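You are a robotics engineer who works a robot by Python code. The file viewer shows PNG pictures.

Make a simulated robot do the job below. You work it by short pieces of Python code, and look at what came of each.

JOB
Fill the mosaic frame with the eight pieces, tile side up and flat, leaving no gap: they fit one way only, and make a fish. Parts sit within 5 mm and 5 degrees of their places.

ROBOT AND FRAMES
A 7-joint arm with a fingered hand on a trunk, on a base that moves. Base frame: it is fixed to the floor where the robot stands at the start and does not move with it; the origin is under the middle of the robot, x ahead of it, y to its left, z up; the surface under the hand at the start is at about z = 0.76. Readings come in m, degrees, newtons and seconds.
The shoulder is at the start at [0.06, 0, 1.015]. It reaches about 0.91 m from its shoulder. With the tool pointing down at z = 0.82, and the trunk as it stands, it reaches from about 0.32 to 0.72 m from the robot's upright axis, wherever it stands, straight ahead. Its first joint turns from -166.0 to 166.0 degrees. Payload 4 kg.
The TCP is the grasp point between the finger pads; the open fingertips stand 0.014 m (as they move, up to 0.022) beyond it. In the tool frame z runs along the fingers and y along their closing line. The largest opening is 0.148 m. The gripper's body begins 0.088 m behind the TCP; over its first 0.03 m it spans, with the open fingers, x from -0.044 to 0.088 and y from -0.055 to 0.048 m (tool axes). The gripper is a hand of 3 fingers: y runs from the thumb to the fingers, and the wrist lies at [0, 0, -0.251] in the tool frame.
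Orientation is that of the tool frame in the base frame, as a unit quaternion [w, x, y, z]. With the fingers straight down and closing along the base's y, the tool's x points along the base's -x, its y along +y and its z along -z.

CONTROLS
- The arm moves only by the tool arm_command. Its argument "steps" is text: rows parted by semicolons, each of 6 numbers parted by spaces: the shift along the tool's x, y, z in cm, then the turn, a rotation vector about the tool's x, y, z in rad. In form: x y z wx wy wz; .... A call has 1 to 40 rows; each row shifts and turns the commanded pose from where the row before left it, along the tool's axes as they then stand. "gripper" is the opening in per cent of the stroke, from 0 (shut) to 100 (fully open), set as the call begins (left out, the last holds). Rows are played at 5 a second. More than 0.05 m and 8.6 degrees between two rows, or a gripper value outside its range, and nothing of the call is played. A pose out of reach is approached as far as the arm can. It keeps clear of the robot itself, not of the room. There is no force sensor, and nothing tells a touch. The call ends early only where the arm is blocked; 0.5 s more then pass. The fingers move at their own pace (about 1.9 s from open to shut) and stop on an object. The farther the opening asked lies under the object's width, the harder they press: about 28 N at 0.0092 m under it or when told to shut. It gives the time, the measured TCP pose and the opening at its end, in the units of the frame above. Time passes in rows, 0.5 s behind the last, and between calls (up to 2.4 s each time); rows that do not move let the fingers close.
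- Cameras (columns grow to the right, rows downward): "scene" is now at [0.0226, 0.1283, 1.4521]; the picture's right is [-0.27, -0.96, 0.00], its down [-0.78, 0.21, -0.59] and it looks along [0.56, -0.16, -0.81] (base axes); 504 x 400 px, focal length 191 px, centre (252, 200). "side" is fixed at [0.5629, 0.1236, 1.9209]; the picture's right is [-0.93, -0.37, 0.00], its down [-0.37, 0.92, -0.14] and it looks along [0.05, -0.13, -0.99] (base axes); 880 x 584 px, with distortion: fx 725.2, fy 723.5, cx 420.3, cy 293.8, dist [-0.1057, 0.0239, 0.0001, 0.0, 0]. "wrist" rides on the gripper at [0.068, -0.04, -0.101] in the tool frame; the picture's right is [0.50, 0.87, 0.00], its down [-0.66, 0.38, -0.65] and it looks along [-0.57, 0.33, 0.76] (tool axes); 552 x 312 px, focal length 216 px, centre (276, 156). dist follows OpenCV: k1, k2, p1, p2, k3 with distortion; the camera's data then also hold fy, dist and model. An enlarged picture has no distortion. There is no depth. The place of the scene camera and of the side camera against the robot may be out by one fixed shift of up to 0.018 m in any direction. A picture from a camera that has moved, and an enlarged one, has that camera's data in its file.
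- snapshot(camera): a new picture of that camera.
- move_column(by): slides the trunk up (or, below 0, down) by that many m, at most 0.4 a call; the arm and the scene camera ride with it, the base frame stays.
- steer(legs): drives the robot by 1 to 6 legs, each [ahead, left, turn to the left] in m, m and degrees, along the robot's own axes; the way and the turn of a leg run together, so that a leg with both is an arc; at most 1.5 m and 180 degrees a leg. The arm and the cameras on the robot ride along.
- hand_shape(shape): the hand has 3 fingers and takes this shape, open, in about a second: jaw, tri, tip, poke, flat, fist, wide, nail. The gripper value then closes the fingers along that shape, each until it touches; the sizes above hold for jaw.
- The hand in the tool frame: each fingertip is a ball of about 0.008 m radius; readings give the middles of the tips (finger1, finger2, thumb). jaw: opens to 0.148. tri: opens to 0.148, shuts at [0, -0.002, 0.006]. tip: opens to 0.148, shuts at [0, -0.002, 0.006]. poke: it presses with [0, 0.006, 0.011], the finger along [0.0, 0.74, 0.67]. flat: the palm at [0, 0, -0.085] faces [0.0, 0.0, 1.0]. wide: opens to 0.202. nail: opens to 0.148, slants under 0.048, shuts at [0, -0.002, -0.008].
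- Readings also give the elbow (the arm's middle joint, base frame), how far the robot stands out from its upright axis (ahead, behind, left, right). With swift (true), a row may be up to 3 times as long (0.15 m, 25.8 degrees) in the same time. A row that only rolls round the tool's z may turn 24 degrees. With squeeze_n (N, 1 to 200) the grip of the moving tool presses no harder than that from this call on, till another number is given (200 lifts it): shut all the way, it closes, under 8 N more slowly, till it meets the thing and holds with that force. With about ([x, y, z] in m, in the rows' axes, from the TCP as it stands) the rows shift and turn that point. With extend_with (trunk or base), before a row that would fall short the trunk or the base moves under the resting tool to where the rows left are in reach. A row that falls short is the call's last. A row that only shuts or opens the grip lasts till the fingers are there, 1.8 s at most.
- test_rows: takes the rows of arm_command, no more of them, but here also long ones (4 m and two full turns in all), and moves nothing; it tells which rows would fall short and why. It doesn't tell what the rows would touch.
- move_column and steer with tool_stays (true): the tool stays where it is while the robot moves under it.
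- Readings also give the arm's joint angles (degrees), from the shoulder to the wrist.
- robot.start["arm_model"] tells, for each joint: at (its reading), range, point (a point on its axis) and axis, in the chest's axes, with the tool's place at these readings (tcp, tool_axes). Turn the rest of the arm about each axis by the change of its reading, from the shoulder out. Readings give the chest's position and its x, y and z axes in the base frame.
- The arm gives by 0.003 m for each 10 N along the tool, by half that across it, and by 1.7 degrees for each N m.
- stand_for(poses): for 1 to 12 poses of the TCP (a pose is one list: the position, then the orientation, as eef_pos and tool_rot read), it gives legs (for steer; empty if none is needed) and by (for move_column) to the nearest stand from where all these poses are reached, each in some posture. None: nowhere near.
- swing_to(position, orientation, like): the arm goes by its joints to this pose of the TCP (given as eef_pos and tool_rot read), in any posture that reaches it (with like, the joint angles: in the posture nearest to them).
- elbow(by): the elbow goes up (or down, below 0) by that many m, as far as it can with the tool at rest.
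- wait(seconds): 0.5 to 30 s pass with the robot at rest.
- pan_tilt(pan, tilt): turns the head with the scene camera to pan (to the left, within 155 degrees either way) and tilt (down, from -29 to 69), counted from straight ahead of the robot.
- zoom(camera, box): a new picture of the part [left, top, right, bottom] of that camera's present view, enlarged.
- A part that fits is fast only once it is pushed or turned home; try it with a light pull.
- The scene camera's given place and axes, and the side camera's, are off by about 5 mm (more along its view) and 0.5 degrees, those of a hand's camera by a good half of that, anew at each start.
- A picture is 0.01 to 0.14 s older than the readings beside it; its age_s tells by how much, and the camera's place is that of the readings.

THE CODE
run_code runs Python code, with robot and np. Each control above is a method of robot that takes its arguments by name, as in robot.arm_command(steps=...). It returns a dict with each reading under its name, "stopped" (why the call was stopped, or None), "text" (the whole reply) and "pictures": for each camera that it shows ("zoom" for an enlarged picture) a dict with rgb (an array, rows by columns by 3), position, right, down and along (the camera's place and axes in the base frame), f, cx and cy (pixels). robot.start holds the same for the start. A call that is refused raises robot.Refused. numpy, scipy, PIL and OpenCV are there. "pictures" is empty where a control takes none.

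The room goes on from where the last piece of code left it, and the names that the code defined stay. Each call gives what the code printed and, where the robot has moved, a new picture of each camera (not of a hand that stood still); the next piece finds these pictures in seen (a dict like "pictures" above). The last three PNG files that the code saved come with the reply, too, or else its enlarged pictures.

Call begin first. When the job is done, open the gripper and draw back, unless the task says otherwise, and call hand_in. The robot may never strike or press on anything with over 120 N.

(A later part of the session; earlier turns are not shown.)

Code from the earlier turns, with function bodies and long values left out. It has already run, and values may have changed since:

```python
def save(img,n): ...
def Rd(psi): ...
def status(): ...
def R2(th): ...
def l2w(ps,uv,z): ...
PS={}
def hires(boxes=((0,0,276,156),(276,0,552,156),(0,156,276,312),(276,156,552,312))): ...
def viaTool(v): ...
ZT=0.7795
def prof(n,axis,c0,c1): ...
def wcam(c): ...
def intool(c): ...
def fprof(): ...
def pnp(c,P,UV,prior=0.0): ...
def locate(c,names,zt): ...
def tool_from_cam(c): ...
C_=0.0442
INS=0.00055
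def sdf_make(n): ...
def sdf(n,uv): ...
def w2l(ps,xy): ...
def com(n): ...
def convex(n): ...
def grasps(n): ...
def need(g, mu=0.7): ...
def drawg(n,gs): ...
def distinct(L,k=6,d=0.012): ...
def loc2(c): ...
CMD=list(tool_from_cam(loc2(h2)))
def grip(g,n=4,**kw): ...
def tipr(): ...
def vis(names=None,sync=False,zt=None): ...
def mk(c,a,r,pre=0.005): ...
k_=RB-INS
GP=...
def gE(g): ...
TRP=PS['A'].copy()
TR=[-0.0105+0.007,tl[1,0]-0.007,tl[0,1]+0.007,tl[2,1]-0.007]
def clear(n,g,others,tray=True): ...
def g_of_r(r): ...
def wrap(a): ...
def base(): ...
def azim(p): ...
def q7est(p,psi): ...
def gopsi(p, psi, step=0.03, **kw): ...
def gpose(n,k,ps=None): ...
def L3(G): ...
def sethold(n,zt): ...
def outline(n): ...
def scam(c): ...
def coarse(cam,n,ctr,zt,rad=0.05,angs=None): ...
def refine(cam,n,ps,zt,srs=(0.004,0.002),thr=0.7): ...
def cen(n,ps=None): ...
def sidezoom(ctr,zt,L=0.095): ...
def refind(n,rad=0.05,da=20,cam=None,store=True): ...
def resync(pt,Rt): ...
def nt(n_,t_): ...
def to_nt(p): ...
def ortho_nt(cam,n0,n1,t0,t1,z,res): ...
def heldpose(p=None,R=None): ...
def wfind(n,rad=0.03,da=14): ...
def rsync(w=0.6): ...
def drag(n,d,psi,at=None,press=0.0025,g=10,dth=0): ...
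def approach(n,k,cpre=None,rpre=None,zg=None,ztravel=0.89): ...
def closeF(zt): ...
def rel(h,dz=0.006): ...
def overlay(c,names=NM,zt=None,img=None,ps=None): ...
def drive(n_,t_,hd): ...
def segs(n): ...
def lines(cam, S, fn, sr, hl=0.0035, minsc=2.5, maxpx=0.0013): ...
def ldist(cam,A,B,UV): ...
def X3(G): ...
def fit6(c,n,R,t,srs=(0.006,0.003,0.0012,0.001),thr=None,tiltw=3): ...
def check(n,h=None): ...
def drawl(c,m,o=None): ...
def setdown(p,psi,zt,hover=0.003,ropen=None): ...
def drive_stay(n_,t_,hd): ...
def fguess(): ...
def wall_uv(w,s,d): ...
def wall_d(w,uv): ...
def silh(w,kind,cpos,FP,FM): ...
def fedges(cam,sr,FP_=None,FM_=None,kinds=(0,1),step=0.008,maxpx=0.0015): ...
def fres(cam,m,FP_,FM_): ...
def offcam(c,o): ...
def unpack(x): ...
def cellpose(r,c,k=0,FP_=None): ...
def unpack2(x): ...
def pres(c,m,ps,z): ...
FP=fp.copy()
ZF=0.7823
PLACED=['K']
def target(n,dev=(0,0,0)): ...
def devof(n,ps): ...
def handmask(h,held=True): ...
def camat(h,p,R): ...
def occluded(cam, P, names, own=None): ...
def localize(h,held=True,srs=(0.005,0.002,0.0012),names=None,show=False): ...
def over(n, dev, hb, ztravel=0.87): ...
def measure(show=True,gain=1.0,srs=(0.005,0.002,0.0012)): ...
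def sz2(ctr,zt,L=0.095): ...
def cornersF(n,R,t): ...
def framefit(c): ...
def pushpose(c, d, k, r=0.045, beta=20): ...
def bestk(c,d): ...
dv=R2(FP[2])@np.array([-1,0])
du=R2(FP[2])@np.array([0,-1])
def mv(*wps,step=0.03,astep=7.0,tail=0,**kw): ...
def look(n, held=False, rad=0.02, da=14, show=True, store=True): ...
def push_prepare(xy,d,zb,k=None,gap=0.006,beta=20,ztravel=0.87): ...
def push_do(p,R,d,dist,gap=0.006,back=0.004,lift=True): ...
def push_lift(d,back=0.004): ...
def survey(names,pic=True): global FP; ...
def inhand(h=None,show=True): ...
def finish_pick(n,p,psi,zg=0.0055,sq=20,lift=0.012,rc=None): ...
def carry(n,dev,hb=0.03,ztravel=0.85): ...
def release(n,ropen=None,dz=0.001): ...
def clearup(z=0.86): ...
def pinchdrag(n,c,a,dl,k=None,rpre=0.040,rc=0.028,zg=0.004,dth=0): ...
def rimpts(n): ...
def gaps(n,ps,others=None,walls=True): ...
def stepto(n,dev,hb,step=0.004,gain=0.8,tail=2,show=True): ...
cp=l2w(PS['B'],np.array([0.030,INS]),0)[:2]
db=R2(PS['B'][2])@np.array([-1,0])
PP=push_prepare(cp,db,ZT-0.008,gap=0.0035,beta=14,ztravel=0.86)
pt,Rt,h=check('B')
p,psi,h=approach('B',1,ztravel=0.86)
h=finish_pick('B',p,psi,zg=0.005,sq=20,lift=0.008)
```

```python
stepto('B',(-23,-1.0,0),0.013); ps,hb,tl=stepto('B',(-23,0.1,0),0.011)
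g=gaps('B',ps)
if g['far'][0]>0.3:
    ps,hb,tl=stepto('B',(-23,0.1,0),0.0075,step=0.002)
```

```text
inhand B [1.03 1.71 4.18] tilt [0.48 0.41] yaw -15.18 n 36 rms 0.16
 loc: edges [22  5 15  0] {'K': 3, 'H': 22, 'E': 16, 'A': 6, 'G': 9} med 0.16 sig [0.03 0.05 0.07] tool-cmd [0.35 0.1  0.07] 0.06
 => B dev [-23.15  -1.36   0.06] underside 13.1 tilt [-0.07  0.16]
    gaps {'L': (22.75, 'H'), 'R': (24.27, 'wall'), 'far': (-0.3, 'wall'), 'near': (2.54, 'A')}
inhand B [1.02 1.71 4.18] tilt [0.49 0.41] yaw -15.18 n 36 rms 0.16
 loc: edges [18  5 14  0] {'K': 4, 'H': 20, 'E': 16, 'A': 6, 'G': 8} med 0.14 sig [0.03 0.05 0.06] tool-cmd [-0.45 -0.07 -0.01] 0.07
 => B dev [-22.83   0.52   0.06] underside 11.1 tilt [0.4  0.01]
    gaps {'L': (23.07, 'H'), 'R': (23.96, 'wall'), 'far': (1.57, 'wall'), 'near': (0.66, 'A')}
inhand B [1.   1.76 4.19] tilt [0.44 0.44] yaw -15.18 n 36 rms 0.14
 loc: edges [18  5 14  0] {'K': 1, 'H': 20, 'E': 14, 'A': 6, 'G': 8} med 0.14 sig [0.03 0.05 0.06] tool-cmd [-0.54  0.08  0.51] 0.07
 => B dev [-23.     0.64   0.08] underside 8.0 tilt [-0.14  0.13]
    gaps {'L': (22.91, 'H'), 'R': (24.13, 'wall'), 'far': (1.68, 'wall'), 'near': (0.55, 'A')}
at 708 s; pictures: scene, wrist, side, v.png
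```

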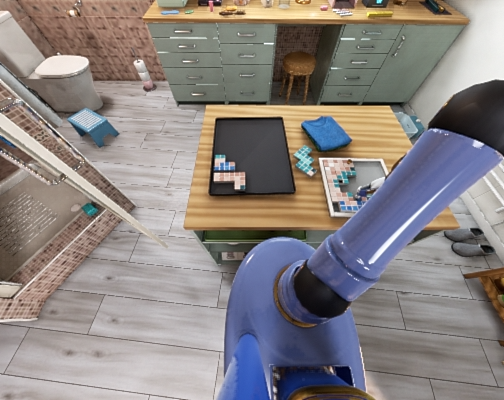

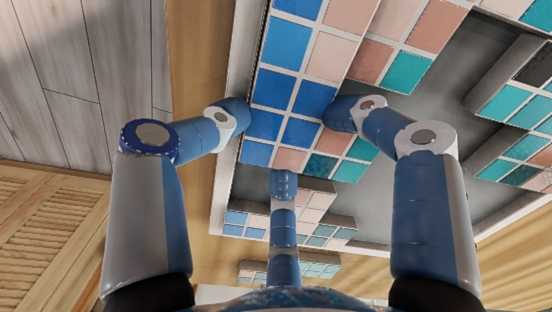

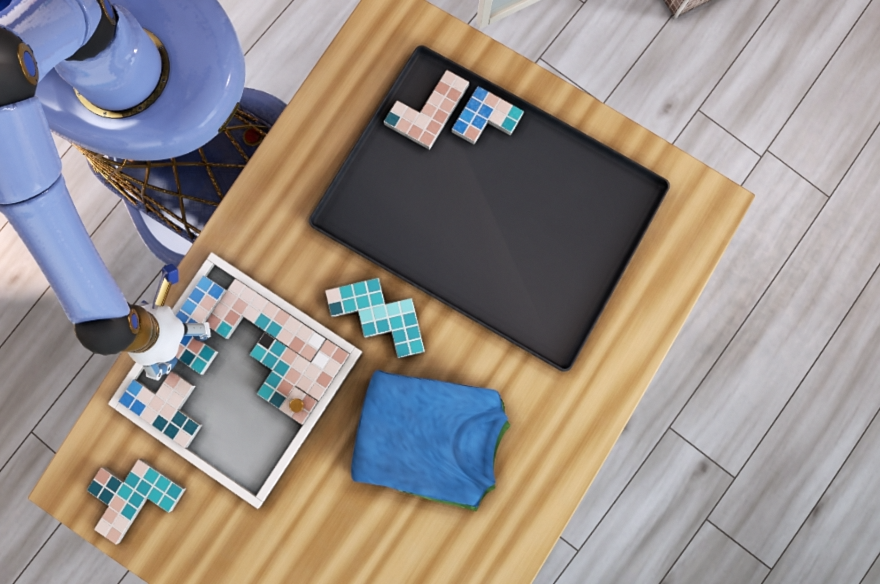

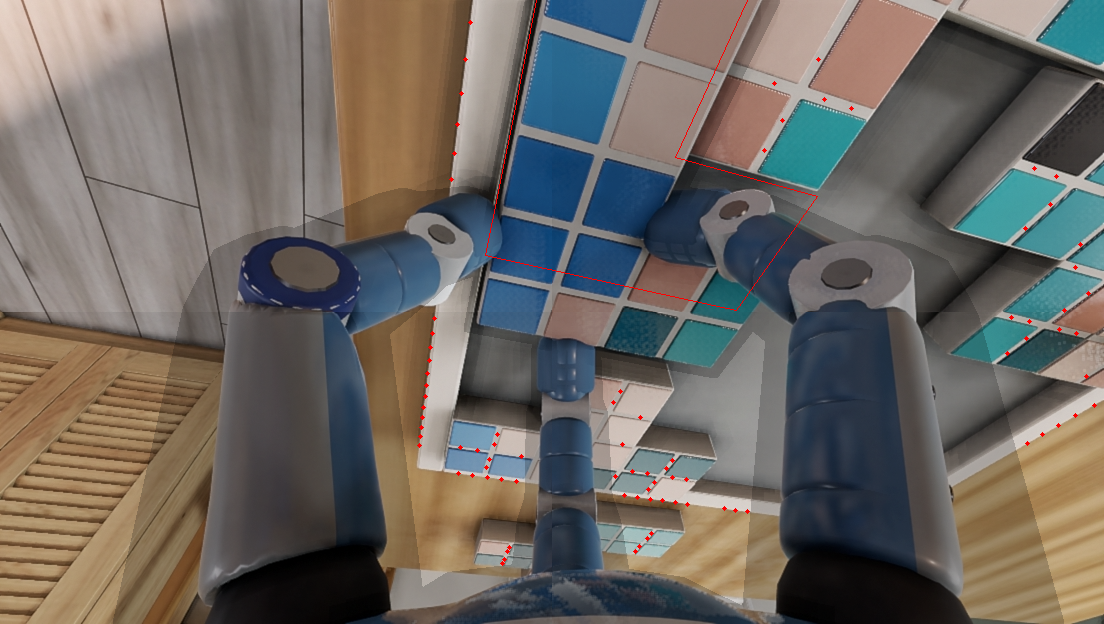

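```python
release('B',0.0365,dz=hb); clearup()
cp=l2w(PS['B'],np.array([0.027,3*C_-INS]),0)[:2]; print(w2l(FP,cp)*1000)
PP=push_prepare(cp,du,ZF-0.011,ztravel=0.86); f=look('B',rad=0.006,da=2)
d=devof('B',PS['B']); push_do(*PP,(-3-d[0])/1000,lift=False); PS['B']=target('B',(-2,d[1],0)); f=look('B',rad=0.006,da=2); print(gaps('B',PS['B']))
```

```text
(array([37. , 37.2, 36.6]), array([6.1, 6.5, 6.1]))
released: grip centre [ 0.9   1.69 11.98] tilt [0.48 0.17] yaw -14.95 36 0.17
 loc: edges [18  4 15  0] {'K': 1, 'H': 23, 'E': 14, 'A': 7, 'G': 8} med 0.15 sig [0.03 0.04 0.06] tool-cmd [-0.14  0.02 -0.15] 0.0
 released B [-23.04   0.76  -0.17] height -0.0 [0.12 0.01]
[110.12505973  27.59593637]
finger 1 psi 49
(array([45.6, 44.8, 46.4]), array([5. , 6.2, 6.4]))
 loc: edges [26  5  9  0] {'H': 28, 'E': 28, 'A': 12} med 0.10 sig [0.04 0.05 0.05] tool-cmd [0.99 0.51 0.31] -0.16
B dev [-23.15   0.73  -0.2 ] z 782.3 tilt [0.34 0.18] 42
down [-1.6  0.4  0.2]
end [-1.3  1.3  0.5] (array([45.6, 46.2, 46.4]), array([5. , 6.5, 6.4]))
 loc: edges [25  3  0  0] {'H': 19, 'E': 22, 'A': 24} med 0.10 sig [0.03 0.04 0.05] tool-cmd [-0.   -0.2  -0.34] -0.16
B dev [-0.39  0.95 -0.29] z 782.3 tilt [0.3  0.15] 42
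{'L': (45.2, 'H'), 'R': (1.37, 'wall'), 'far': (1.82, 'wall'), 'near': (0.25, 'A')}
at 718 s; pictures: scene, wrist, side, v.png
```

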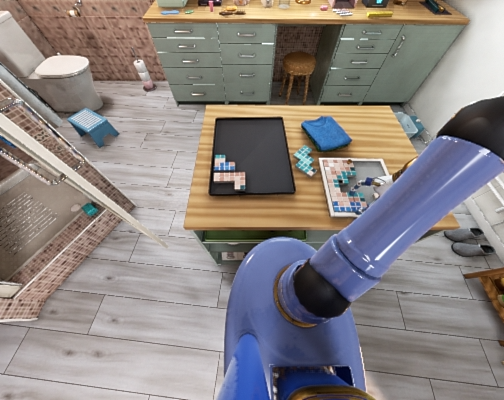

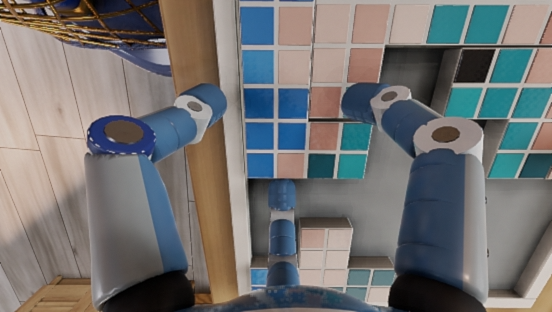

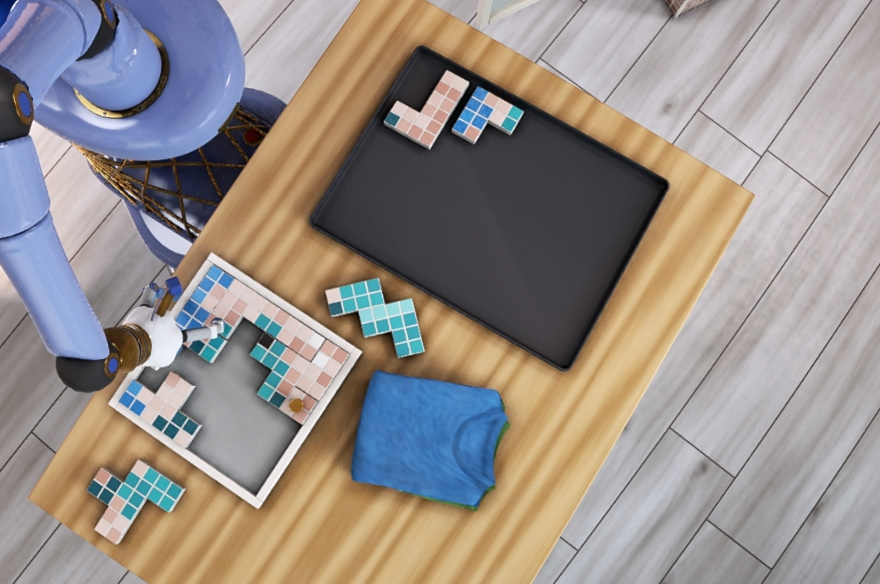

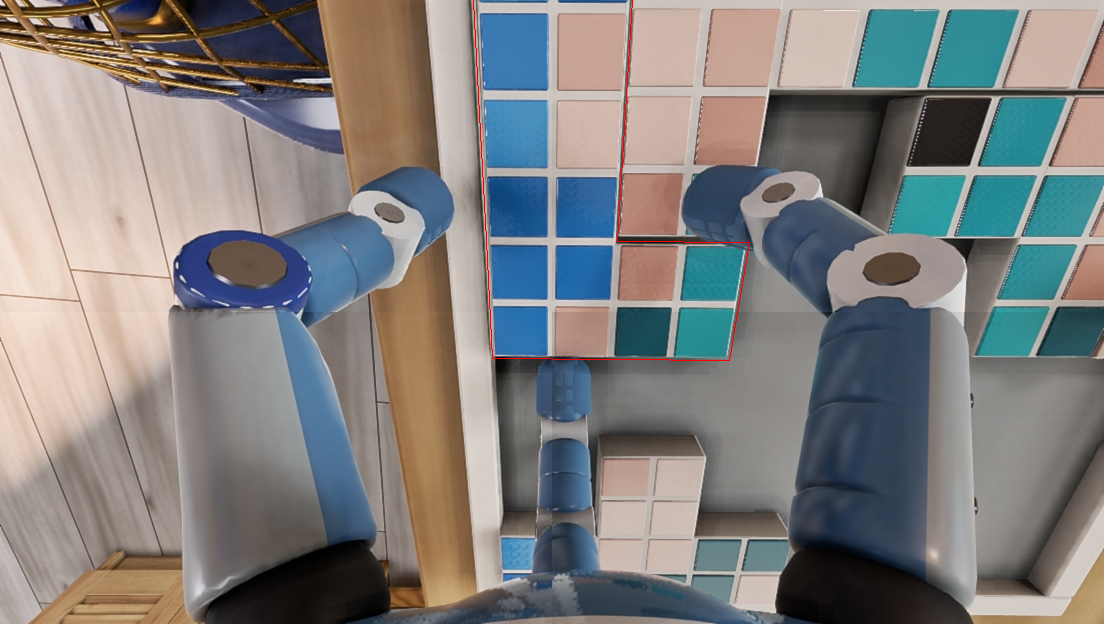

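```python
mv((CMD[0]+np.r_[du,0]*0.0017,None,0.002),tail=2); f=look('B',rad=0.004,da=2); push_lift(du); PLACED.append('B')
cp=l2w(PS['A'],np.array([0.0595,3*C_+INS]),0)[:2]; print(w2l(FP,cp)*1000)
PP=push_prepare(cp,-dv,ZF-0.010,gap=0.005,beta=16,ztravel=0.86); h=hires(); p,R=localize(h,held=False,show=True); CMD[0]=p
push_do(*PP,0.0005,gap=0.005,lift=False); PLACED.remove('B'); f=look('A',rad=0.004,da=2); PLACED.append('B')
```

```text
loc: edges [25  3  0  0] {'H': 18, 'E': 22, 'A': 30} med 0.09 sig [0.03 0.03 0.05] tool-cmd [ 0.04 -0.31  0.24] -0.17
B dev [ 0.91  1.01 -0.28] z 782.3 tilt [0.26 0.21] 42
[206.25825356  87.99932938]
finger 0 psi 19
(array([45.6, 46.2, 46.4]), array([5. , 6.5, 6.4]))
 loc: edges [17  0  3  6] {'H': 11, 'E': 10, 'A': 26, 'B': 43} med 0.14 sig [0.04 0.03 0.04] tool-cmd [-0.57 -1.21 -1.38] 0.15
down [-0.2  1.6  0.6]
end [0.3 1.2 0. ] (array([46.2, 46.2, 46.4]), array([5.5, 6.5, 6.4]))
 loc: edges [16  0  0  6] {'H': 9, 'E': 6} med 0.09 sig [0.1  0.08 0.06] tool-cmd [-1.41  0.03 -0.45] -0.01
A dev [-0.21 -0.21 -0.53] z 782.1 tilt [-0.02 -0.03] 27
at 726 s; pictures: scene, wrist, side, v.png
```

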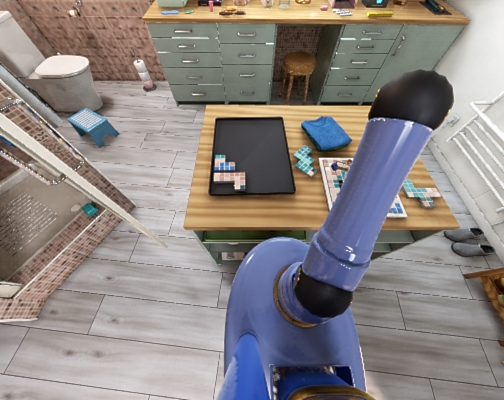

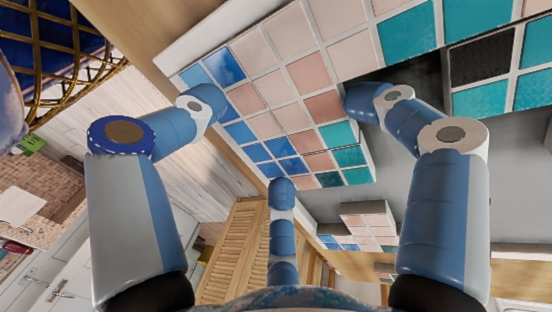

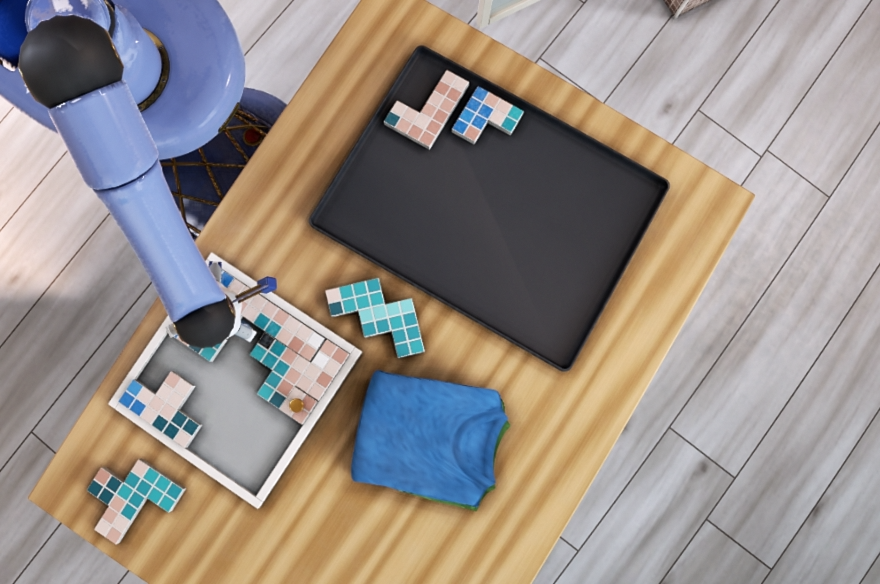

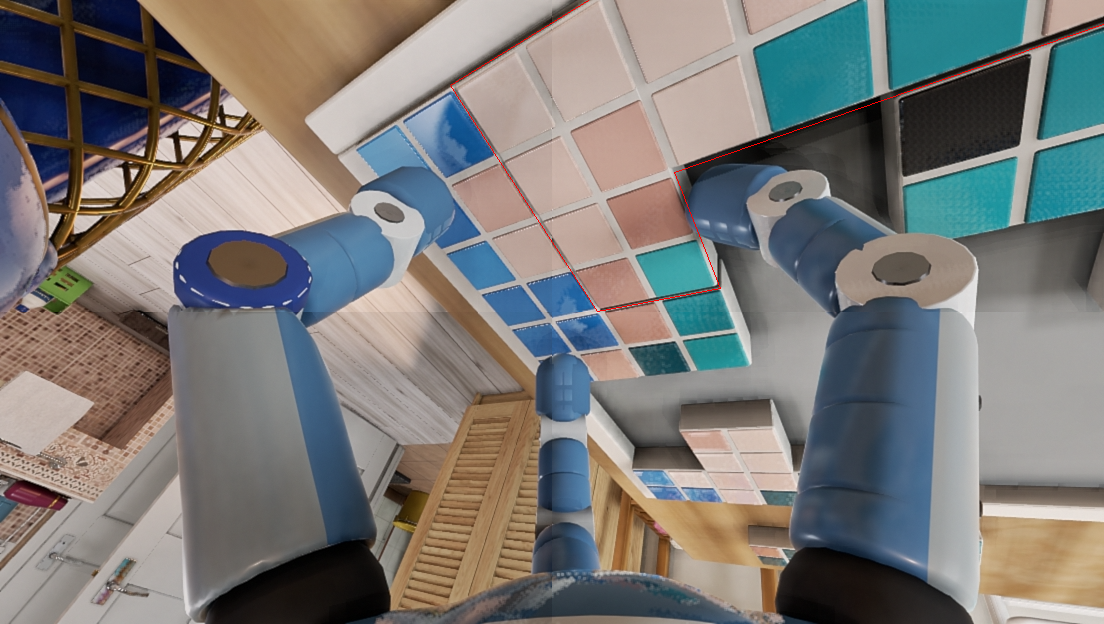

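```python
mv((CMD[0]-np.r_[dv,0]*0.0023,None,0.002),tail=2); print(tipr()); push_lift(-dv)
gopsi(np.r_[nt(0.85,-0.02),0.88],90); rsync(); survey(['H','E','A','B'])
for n in 'EAB': print(n,gaps(n,PS[n]))
for n in 'DF': print(n,gaps(n,target(n)))
```

```text
(array([46.6, 46.2, 46.4]), array([5.8, 6.5, 6.4]))
frame moved [-0.05 -0.07] -0.033 176
H dev [-0.7  -1.25  0.17] | free fit z 782.7 tilt [-0.1 -0.1] 36
E dev [0.24 0.83 0.04] | free fit z 783.2 tilt [ 0.4 -0.1] 46
A dev [ 0.67 -2.16 -0.02] | free fit z 784.1 tilt [0.2 0.4] 44
B dev [ 0.96 -1.21 -0.01] | free fit z 782.9 tilt [-0.4  0.2] 44
E {'L': (1.25, 'K'), 'R': (0.86, 'wall'), 'far': (4.03, 'A'), 'near': (0.29, 'wall')}
A {'L': (0.33, 'B'), 'R': (0.44, 'wall'), 'far': (0.08, 'B'), 'near': (3.98, 'E')}
B {'L': (46.79, 'H'), 'R': (0.18, 'wall'), 'far': (-0.07, 'wall'), 'near': (0.18, 'A')}
D {'L': (-0.04, 'H'), 'R': (2.15, 'B'), 'far': (1.14, 'wall'), 'near': (-0.39, 'H')}
F {'L': (45.8, 'H'), 'R': (1.33, 'E'), 'far': (1.98, 'A'), 'near': (1.62, 'E')}
at 731 s; pictures: scene, wrist, side, o.png
```

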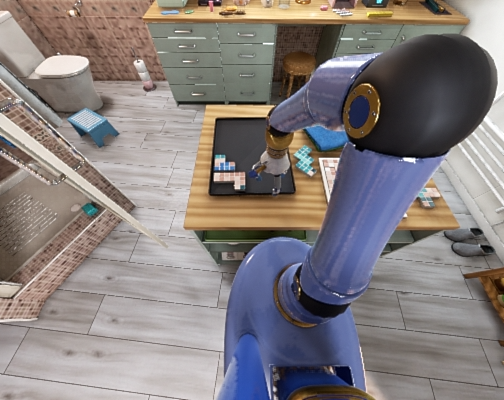

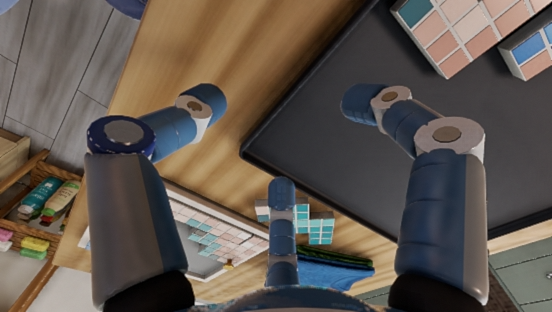

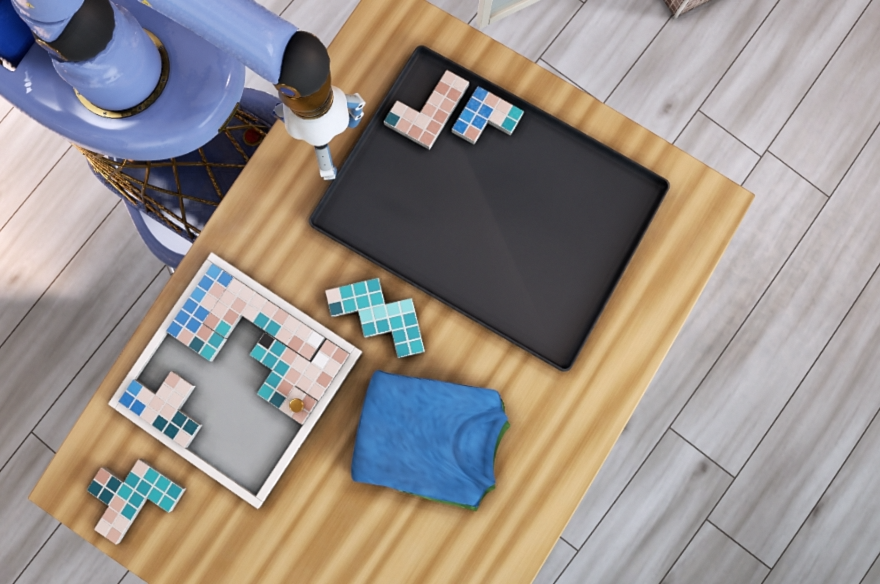

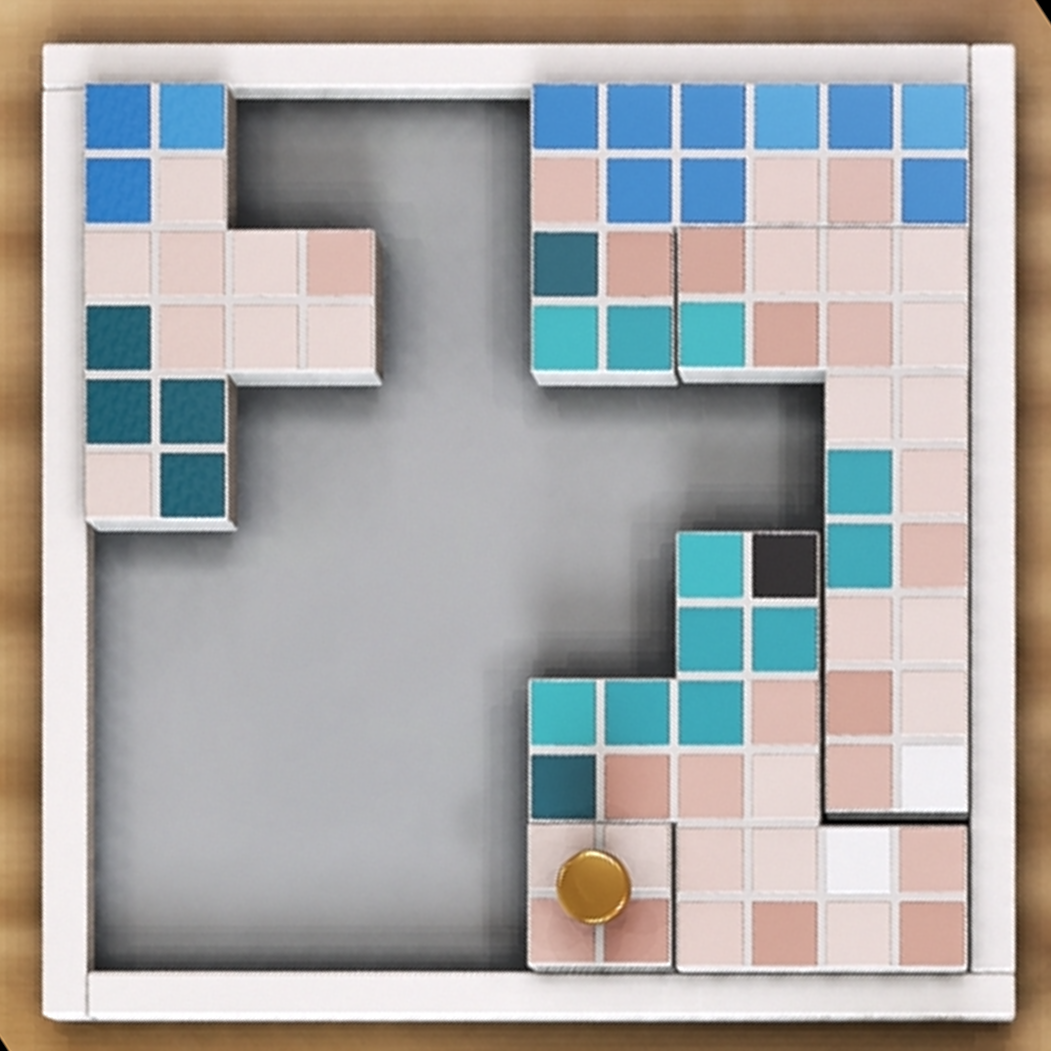

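```python
for n in 'CD': refind(n,0.02,6)
GP['C']['pre']=0.0028; print(clear('C',GP['C'],'CD'))
for k in range(3):
    p0,psi0=gpose('C',k); p1,psi1=gpose('C',k,target('C')); print('  ',k,'pick d %.2f q7 %.0f'%(np.linalg.norm(p0-base()[:2]),q7est(p0,psi0)),'place d %.2f psi %.0f q7 %.0f'%(np.linalg.norm(p1-base()[:2]),psi1,q7est(p1,psi1)))
drive(1.268,0.16,170); rsync(1.0)
p,psi,h=approach('C',2,ztravel=0.86); save(overlay(wcam(h)),'v.png')
```

```text
C score 0.82 nodes 7 rms 0.04 centre [ 724.4 -298.5] ang -8.35 moved [0. 0.] -0.0
D score 0.88 nodes 5 rms 0.05 centre [ 633.9 -327.2] ang -8.58 moved [-0. -0.] 0.0
[('D', -1.1), ('rim', np.float64(53.5)), ('rim', np.float64(35.1))]
   0 pick d 0.55 q7 -176 place d 0.72 psi -86 q7 130
   1 pick d 0.55 q7 -56 place d 0.72 psi 154 q7 -110
   2 pick d 0.55 q7 64 place d 0.72 psi 34 q7 10
base nt [1.265 0.16 ] 170.1 tool-cmd [4.1 0.1 0.5] [0.472, 0.322, 0.329, 0.319]
check C k 34 rms 0.10 tool-cmd [ 1.04 -1.18  0.9 ] yaw -0.2 tilt [-0.18  0.12]
(array([39. , 38.1, 38.5]), array([5.6, 5.8, 5.8])) [-34.0, 45.4, 1.2, 82.3, -1.2, 52.2, 79.0]
at 737 s; pictures: scene, wrist, side, v.png
```

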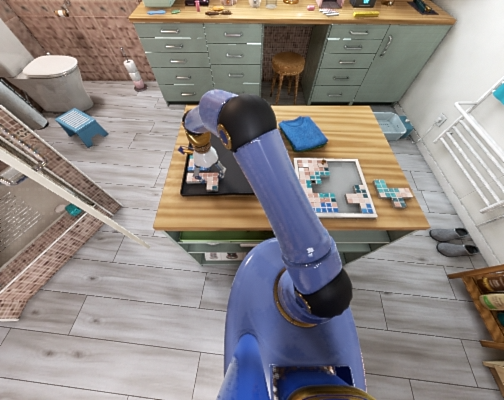

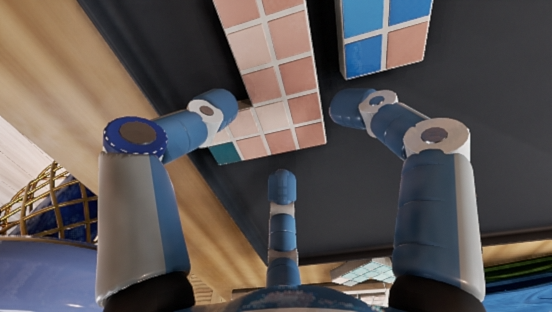

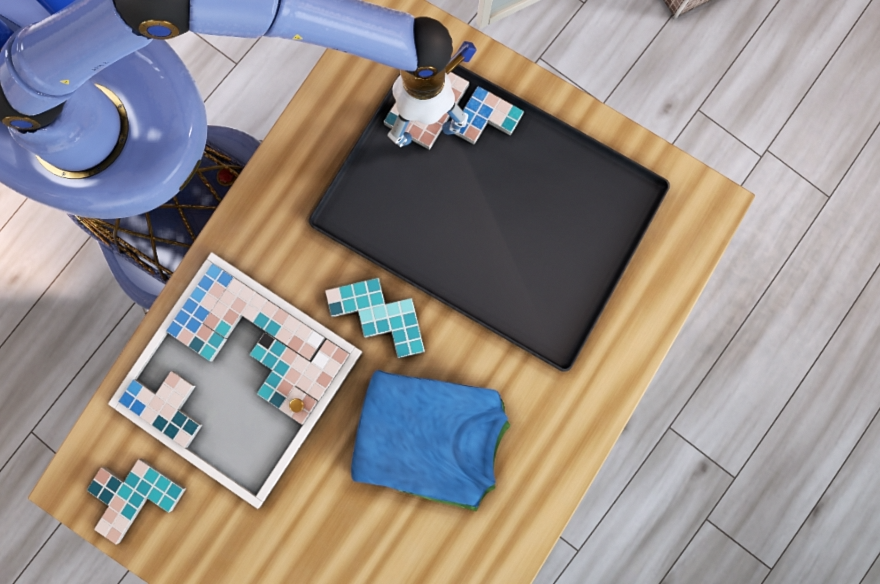

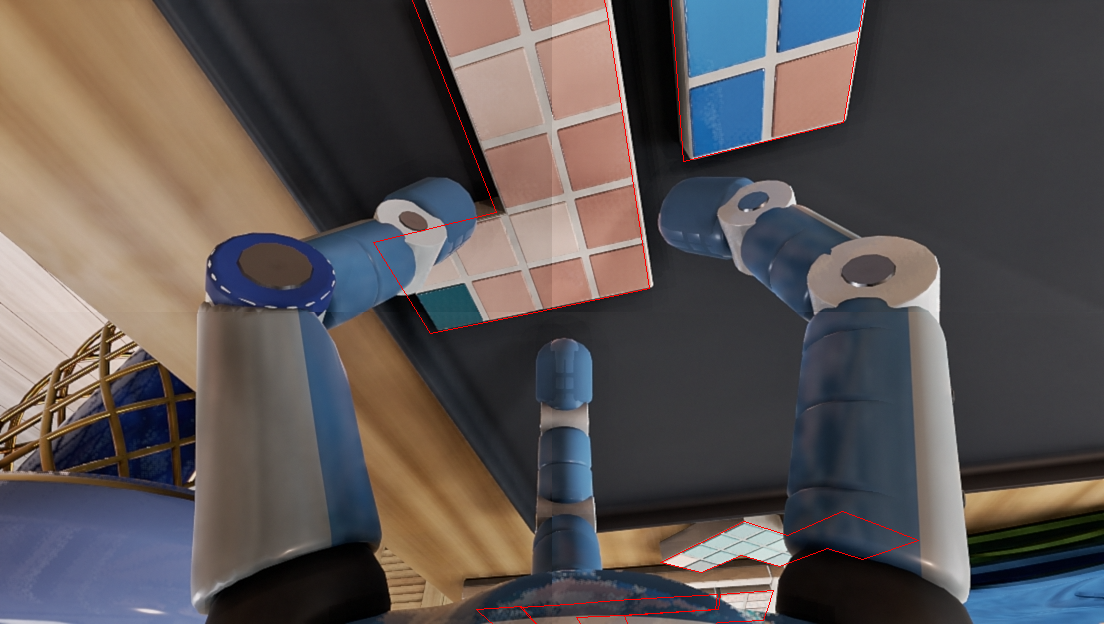

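```python
e=np.array([np.cos(np.radians(318)),np.sin(np.radians(318))]); GP['C']=mk(np.array([C_+k_,C_-k_])-0.0355*e,78,0.0355,0.0028); print(clear('C',GP['C'],'CD'))
p,psi=gpose('C',2); mv((np.r_[p,ZT+0.02],Rd(psi)),tail=1); pt,Rt,h=check('C'); resync(pt,Rt)
h=finish_pick('C',p,psi,zg=0.005,sq=20,lift=0.008)
mv((np.r_[CMD[0][:2],0.85],None,0.012)); inhand()
carry('C',(4,-50,0),hb=0.03); measure();
```

```text
[('D', 2.3), ('rim', np.float64(50.1)), ('rim', np.float64(35.4))]
check C k 34 rms 0.11 tool-cmd [ 0.54 -0.21  0.31] yaw 0.28 tilt [-0.15  0.18]
check C k 33 rms 0.09 tool-cmd [-0.05  0.39 -0.53] yaw -0.2 tilt [-0.08  0.2 ]
inhand C [ 0.18 -0.37  4.47] tilt [-0.05  0.21] yaw -138.20 n 33 rms 0.09
(array([31.8, 30.1, 33.5]), array([4.9, 5.2, 4.7]))
inhand C [-0.41 -0.58  4.25] tilt [-0.03  0.11] yaw -137.64 n 34 rms 0.12
inhand C [-0.4  -0.67  4.26] tilt [ 0.2 -0.3] yaw -137.63 n 34 rms 0.11
(array([30.9, 30.5, 33.1]), array([5.5, 4.8, 5.3]))
inhand C [-0.42 -0.88  4.18] tilt [ 0.2  -0.37] yaw -137.64 n 34 rms 0.13
inhand C [-0.41 -1.11  4.15] tilt [ 0.08 -0.5 ] yaw -137.68 n 34 rms 0.13
inhand C [-0.47 -1.26  4.13] tilt [-0.01 -0.6 ] yaw -137.59 n 33 rms 0.09
inhand C [-0.47 -1.74  4.16] tilt [-0.22 -0.63] yaw -137.58 n 32 rms 0.11
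p [0.8089 0.339  0.8155] yaw 31.21 tilt [ 0.31 -0.27] open 0.0505 q [29.7, 47.2, -5.3, 76.7, 4.6, 56.8, 12.9] base [1.2738, -0.0537, 170.1] t 756.9
inhand C [-0.61 -1.83  4.16] tilt [-0.29 -0.58] yaw -137.30 n 33 rms 0.14
 loc: edges [3 8 2 0] {'H': 6, 'G': 12} med 0.05 sig [0.1  0.14 0.1 ] tool-cmd [-1.74  0.33  0.31] -0.05
 => C dev [  3.36 -47.51  -0.35] underside 29.8 tilt [ 0.15 -0.06]
at 757 s; pictures: scene, wrist, side, v.png
```

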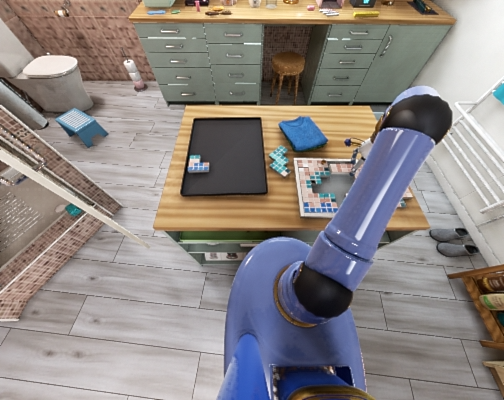

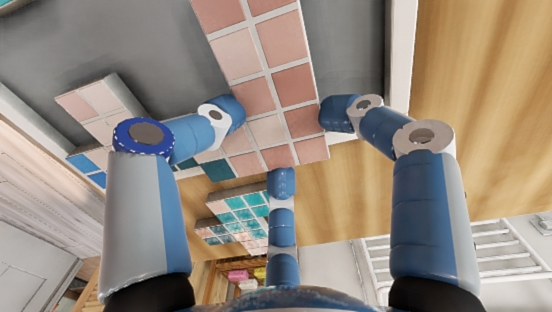

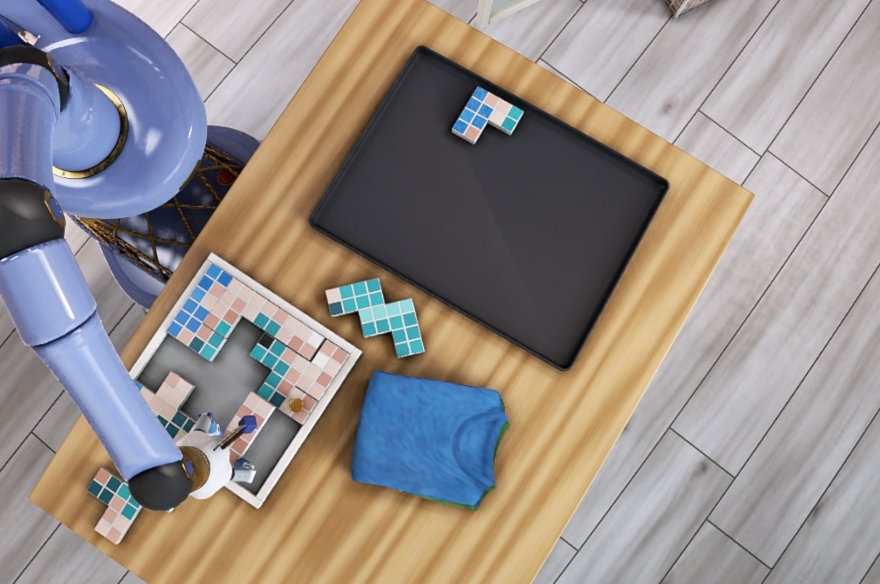

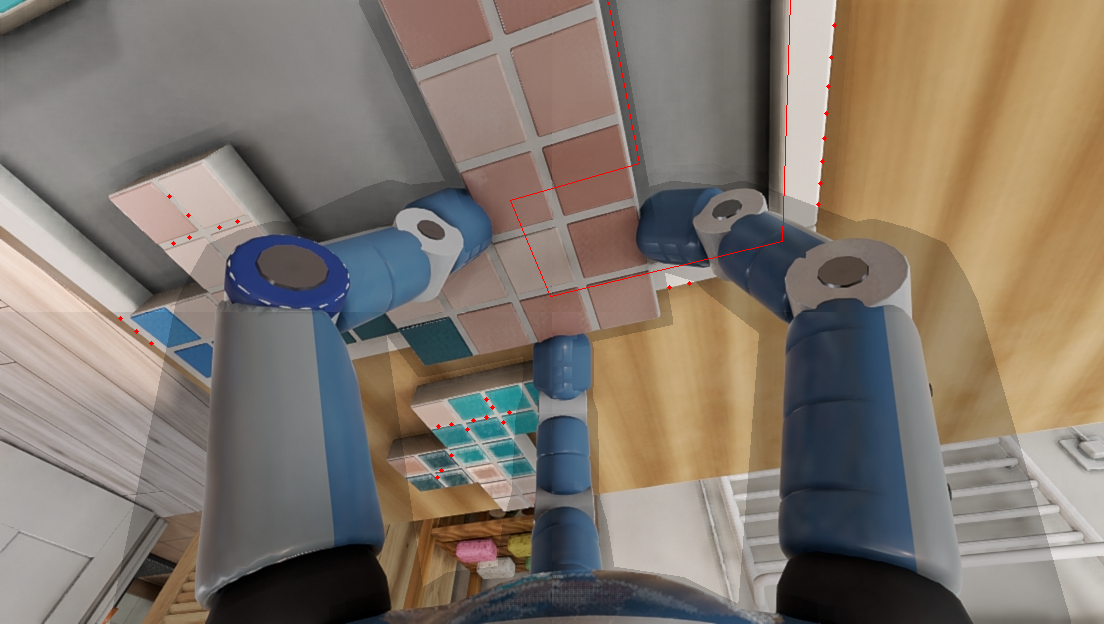

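```python
stepto('C',(-1.5,-8,0),0.020,step=0.008); stepto('C',(-1.3,-8,0),0.0135); ps,hb,tl=stepto('C',(0.1,-6,0),0.0112)
```

```text
inhand C [-0.63 -1.83  4.18] tilt [-0.29 -0.64] yaw -137.27 n 32 rms 0.12
 loc: edges [0 7 1 0] {'H': 14, 'G': 15} med 0.08 sig [0.11 0.25 0.23] tool-cmd [ 0.34  0.08 -0.2 ] 0.05
 => C dev [-1.66 -8.33  0.03] underside 19.7 tilt [ 0.23 -0.14]
    gaps {'L': (-0.54, 'wall'), 'R': (2.77, 'K'), 'far': (38.15, 'H'), 'near': (9.44, 'wall')}
inhand C [-0.62 -1.84  4.17] tilt [-0.29 -0.58] yaw -137.26 n 33 rms 0.14
 loc: edges [0 6 1 0] {'H': 12, 'G': 8} med 0.06 sig [0.1  0.26 0.28] tool-cmd [-0.35 -0.52 -0.01] 0.08
 => C dev [-0.71 -7.8   0.06] underside 13.7 tilt [-0.25  0.31]
    gaps {'L': (0.37, 'wall'), 'R': (1.8, 'K'), 'far': (38.71, 'H'), 'near': (8.88, 'wall')}
inhand C [-0.62 -1.84  4.17] tilt [-0.29 -0.6 ] yaw -137.26 n 33 rms 0.13
 loc: edges [0 6 2 0] {'H': 10, 'G': 8} med 0.05 sig [0.1  0.32 0.32] tool-cmd [ 0.04 -0.19  0.4 ] 0.09
 => C dev [ 0.28 -6.14  0.09] underside 11.8 tilt [-0.23  0.3 ]
    gaps {'L': (1.33, 'wall'), 'R': (0.79, 'K'), 'far': (40.4, 'H'), 'near': (7.19, 'wall')}
at 760 s; pictures: scene, wrist, side, v.png
```

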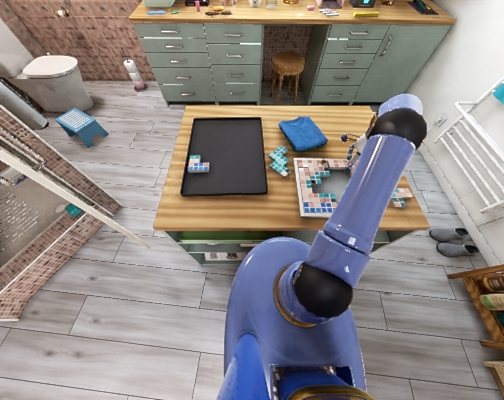

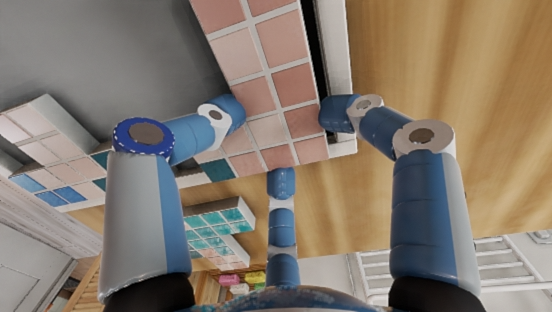

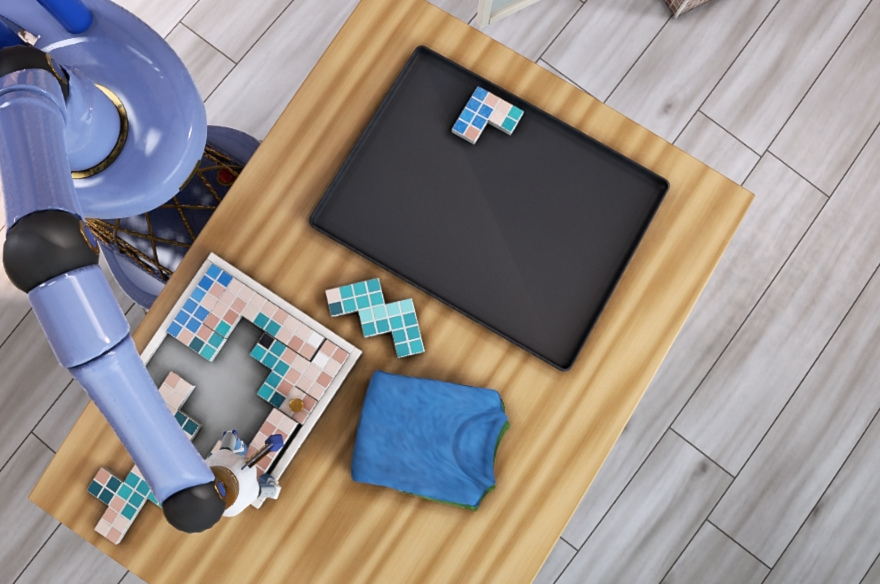

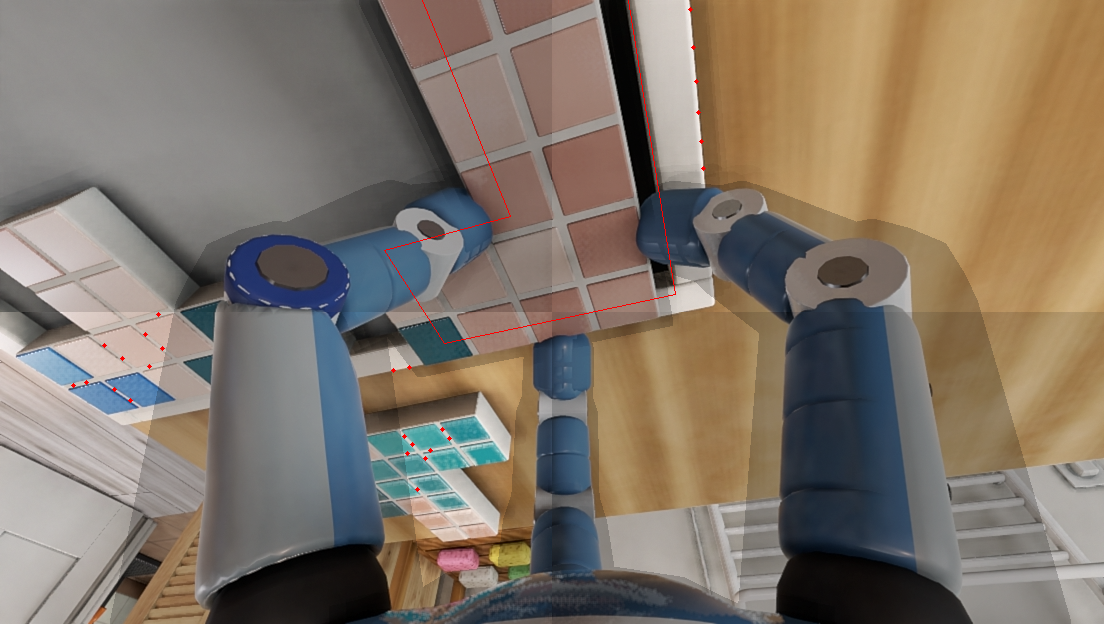

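```python
ps,hb,tl=stepto('C',(0,-5,0),0.0072,step=0.002)
if hb<0.0088 and abs(tl).max()<1:
    ps,hb,tl=stepto('C',(-0.5,0.7,0),0.0072,step=0.003)
    release('C',0.038,dz=hb); clearup()
    gopsi(np.r_[nt(0.85,0.0),0.88],90); rsync(); survey(['H','E','A','B','C']); print(gaps('C',PS['C']))
```

```text
inhand C [-0.62 -1.83  4.18] tilt [-0.28 -0.64] yaw -137.27 n 32 rms 0.13
 loc: edges [0 6 2 0] {'H': 9, 'G': 3} med 0.05 sig [0.12 0.34 0.31] tool-cmd [ 0.28  0.01 -0.35] 0.07
 => C dev [-0.11 -5.3   0.08] underside 6.7 tilt [ 0.16 -0.33]
    gaps {'L': (0.96, 'wall'), 'R': (1.19, 'K'), 'far': (41.23, 'H'), 'near': (6.36, 'wall')}
inhand C [-0.67 -1.85  4.18] tilt [-0.25 -0.56] yaw -137.19 n 33 rms 0.10
 loc: edges [0 6 3 0] {'H': 11, 'G': 3} med 0.06 sig [0.12 0.36 0.33] tool-cmd [-0.2   0.4  -0.42] 0.08
 => C dev [-0.89  0.93  0.  ] underside 6.6 tilt [ 0.04 -0.34]
    gaps {'L': (0.24, 'wall'), 'R': (2.02, 'K'), 'far': (47.39, 'H'), 'near': (0.2, 'wall')}
(array([37.7, 38.1, 37.5]), array([5.3, 6.3, 6.4]))
released: grip centre [-1.13 -2.21 10.95] tilt [-0.35 -0.19] yaw -136.98 33 0.09
 loc: edges [ 0  6 13  0] {'H': 9, 'G': 2} med 0.06 sig [0.07 0.26 0.25] tool-cmd [-0.36  0.13  0.16] 0.04
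 released C [-0.93  0.71 -0.18] height 0.3 [-0.11  0.01]
frame moved [-0.1  -0.08] -0.013 146
H dev [-0.69 -1.24  0.17] | free fit z 782.8 tilt [-0.1 -0.1] 36
E dev [0.24 0.83 0.04] | free fit z 783.2 tilt [ 0.4 -0.1] 46
A dev [ 0.7  -2.16 -0.02] | free fit z 784.1 tilt [0.2 0.4] 44
B dev [ 0.96 -1.2  -0.  ] | free fit z 782.9 tilt [-0.4  0.2] 44
C dev [-1.02  0.51 -0.14] | free fit z 783.3 tilt [-0.4  0.3] 39
{'L': (0.04, 'wall'), 'R': (2.15, 'K'), 'far': (46.82, 'H'), 'near': (0.45, 'wall')}
at 770 s; pictures: scene, wrist, side, v.png, o.png
```

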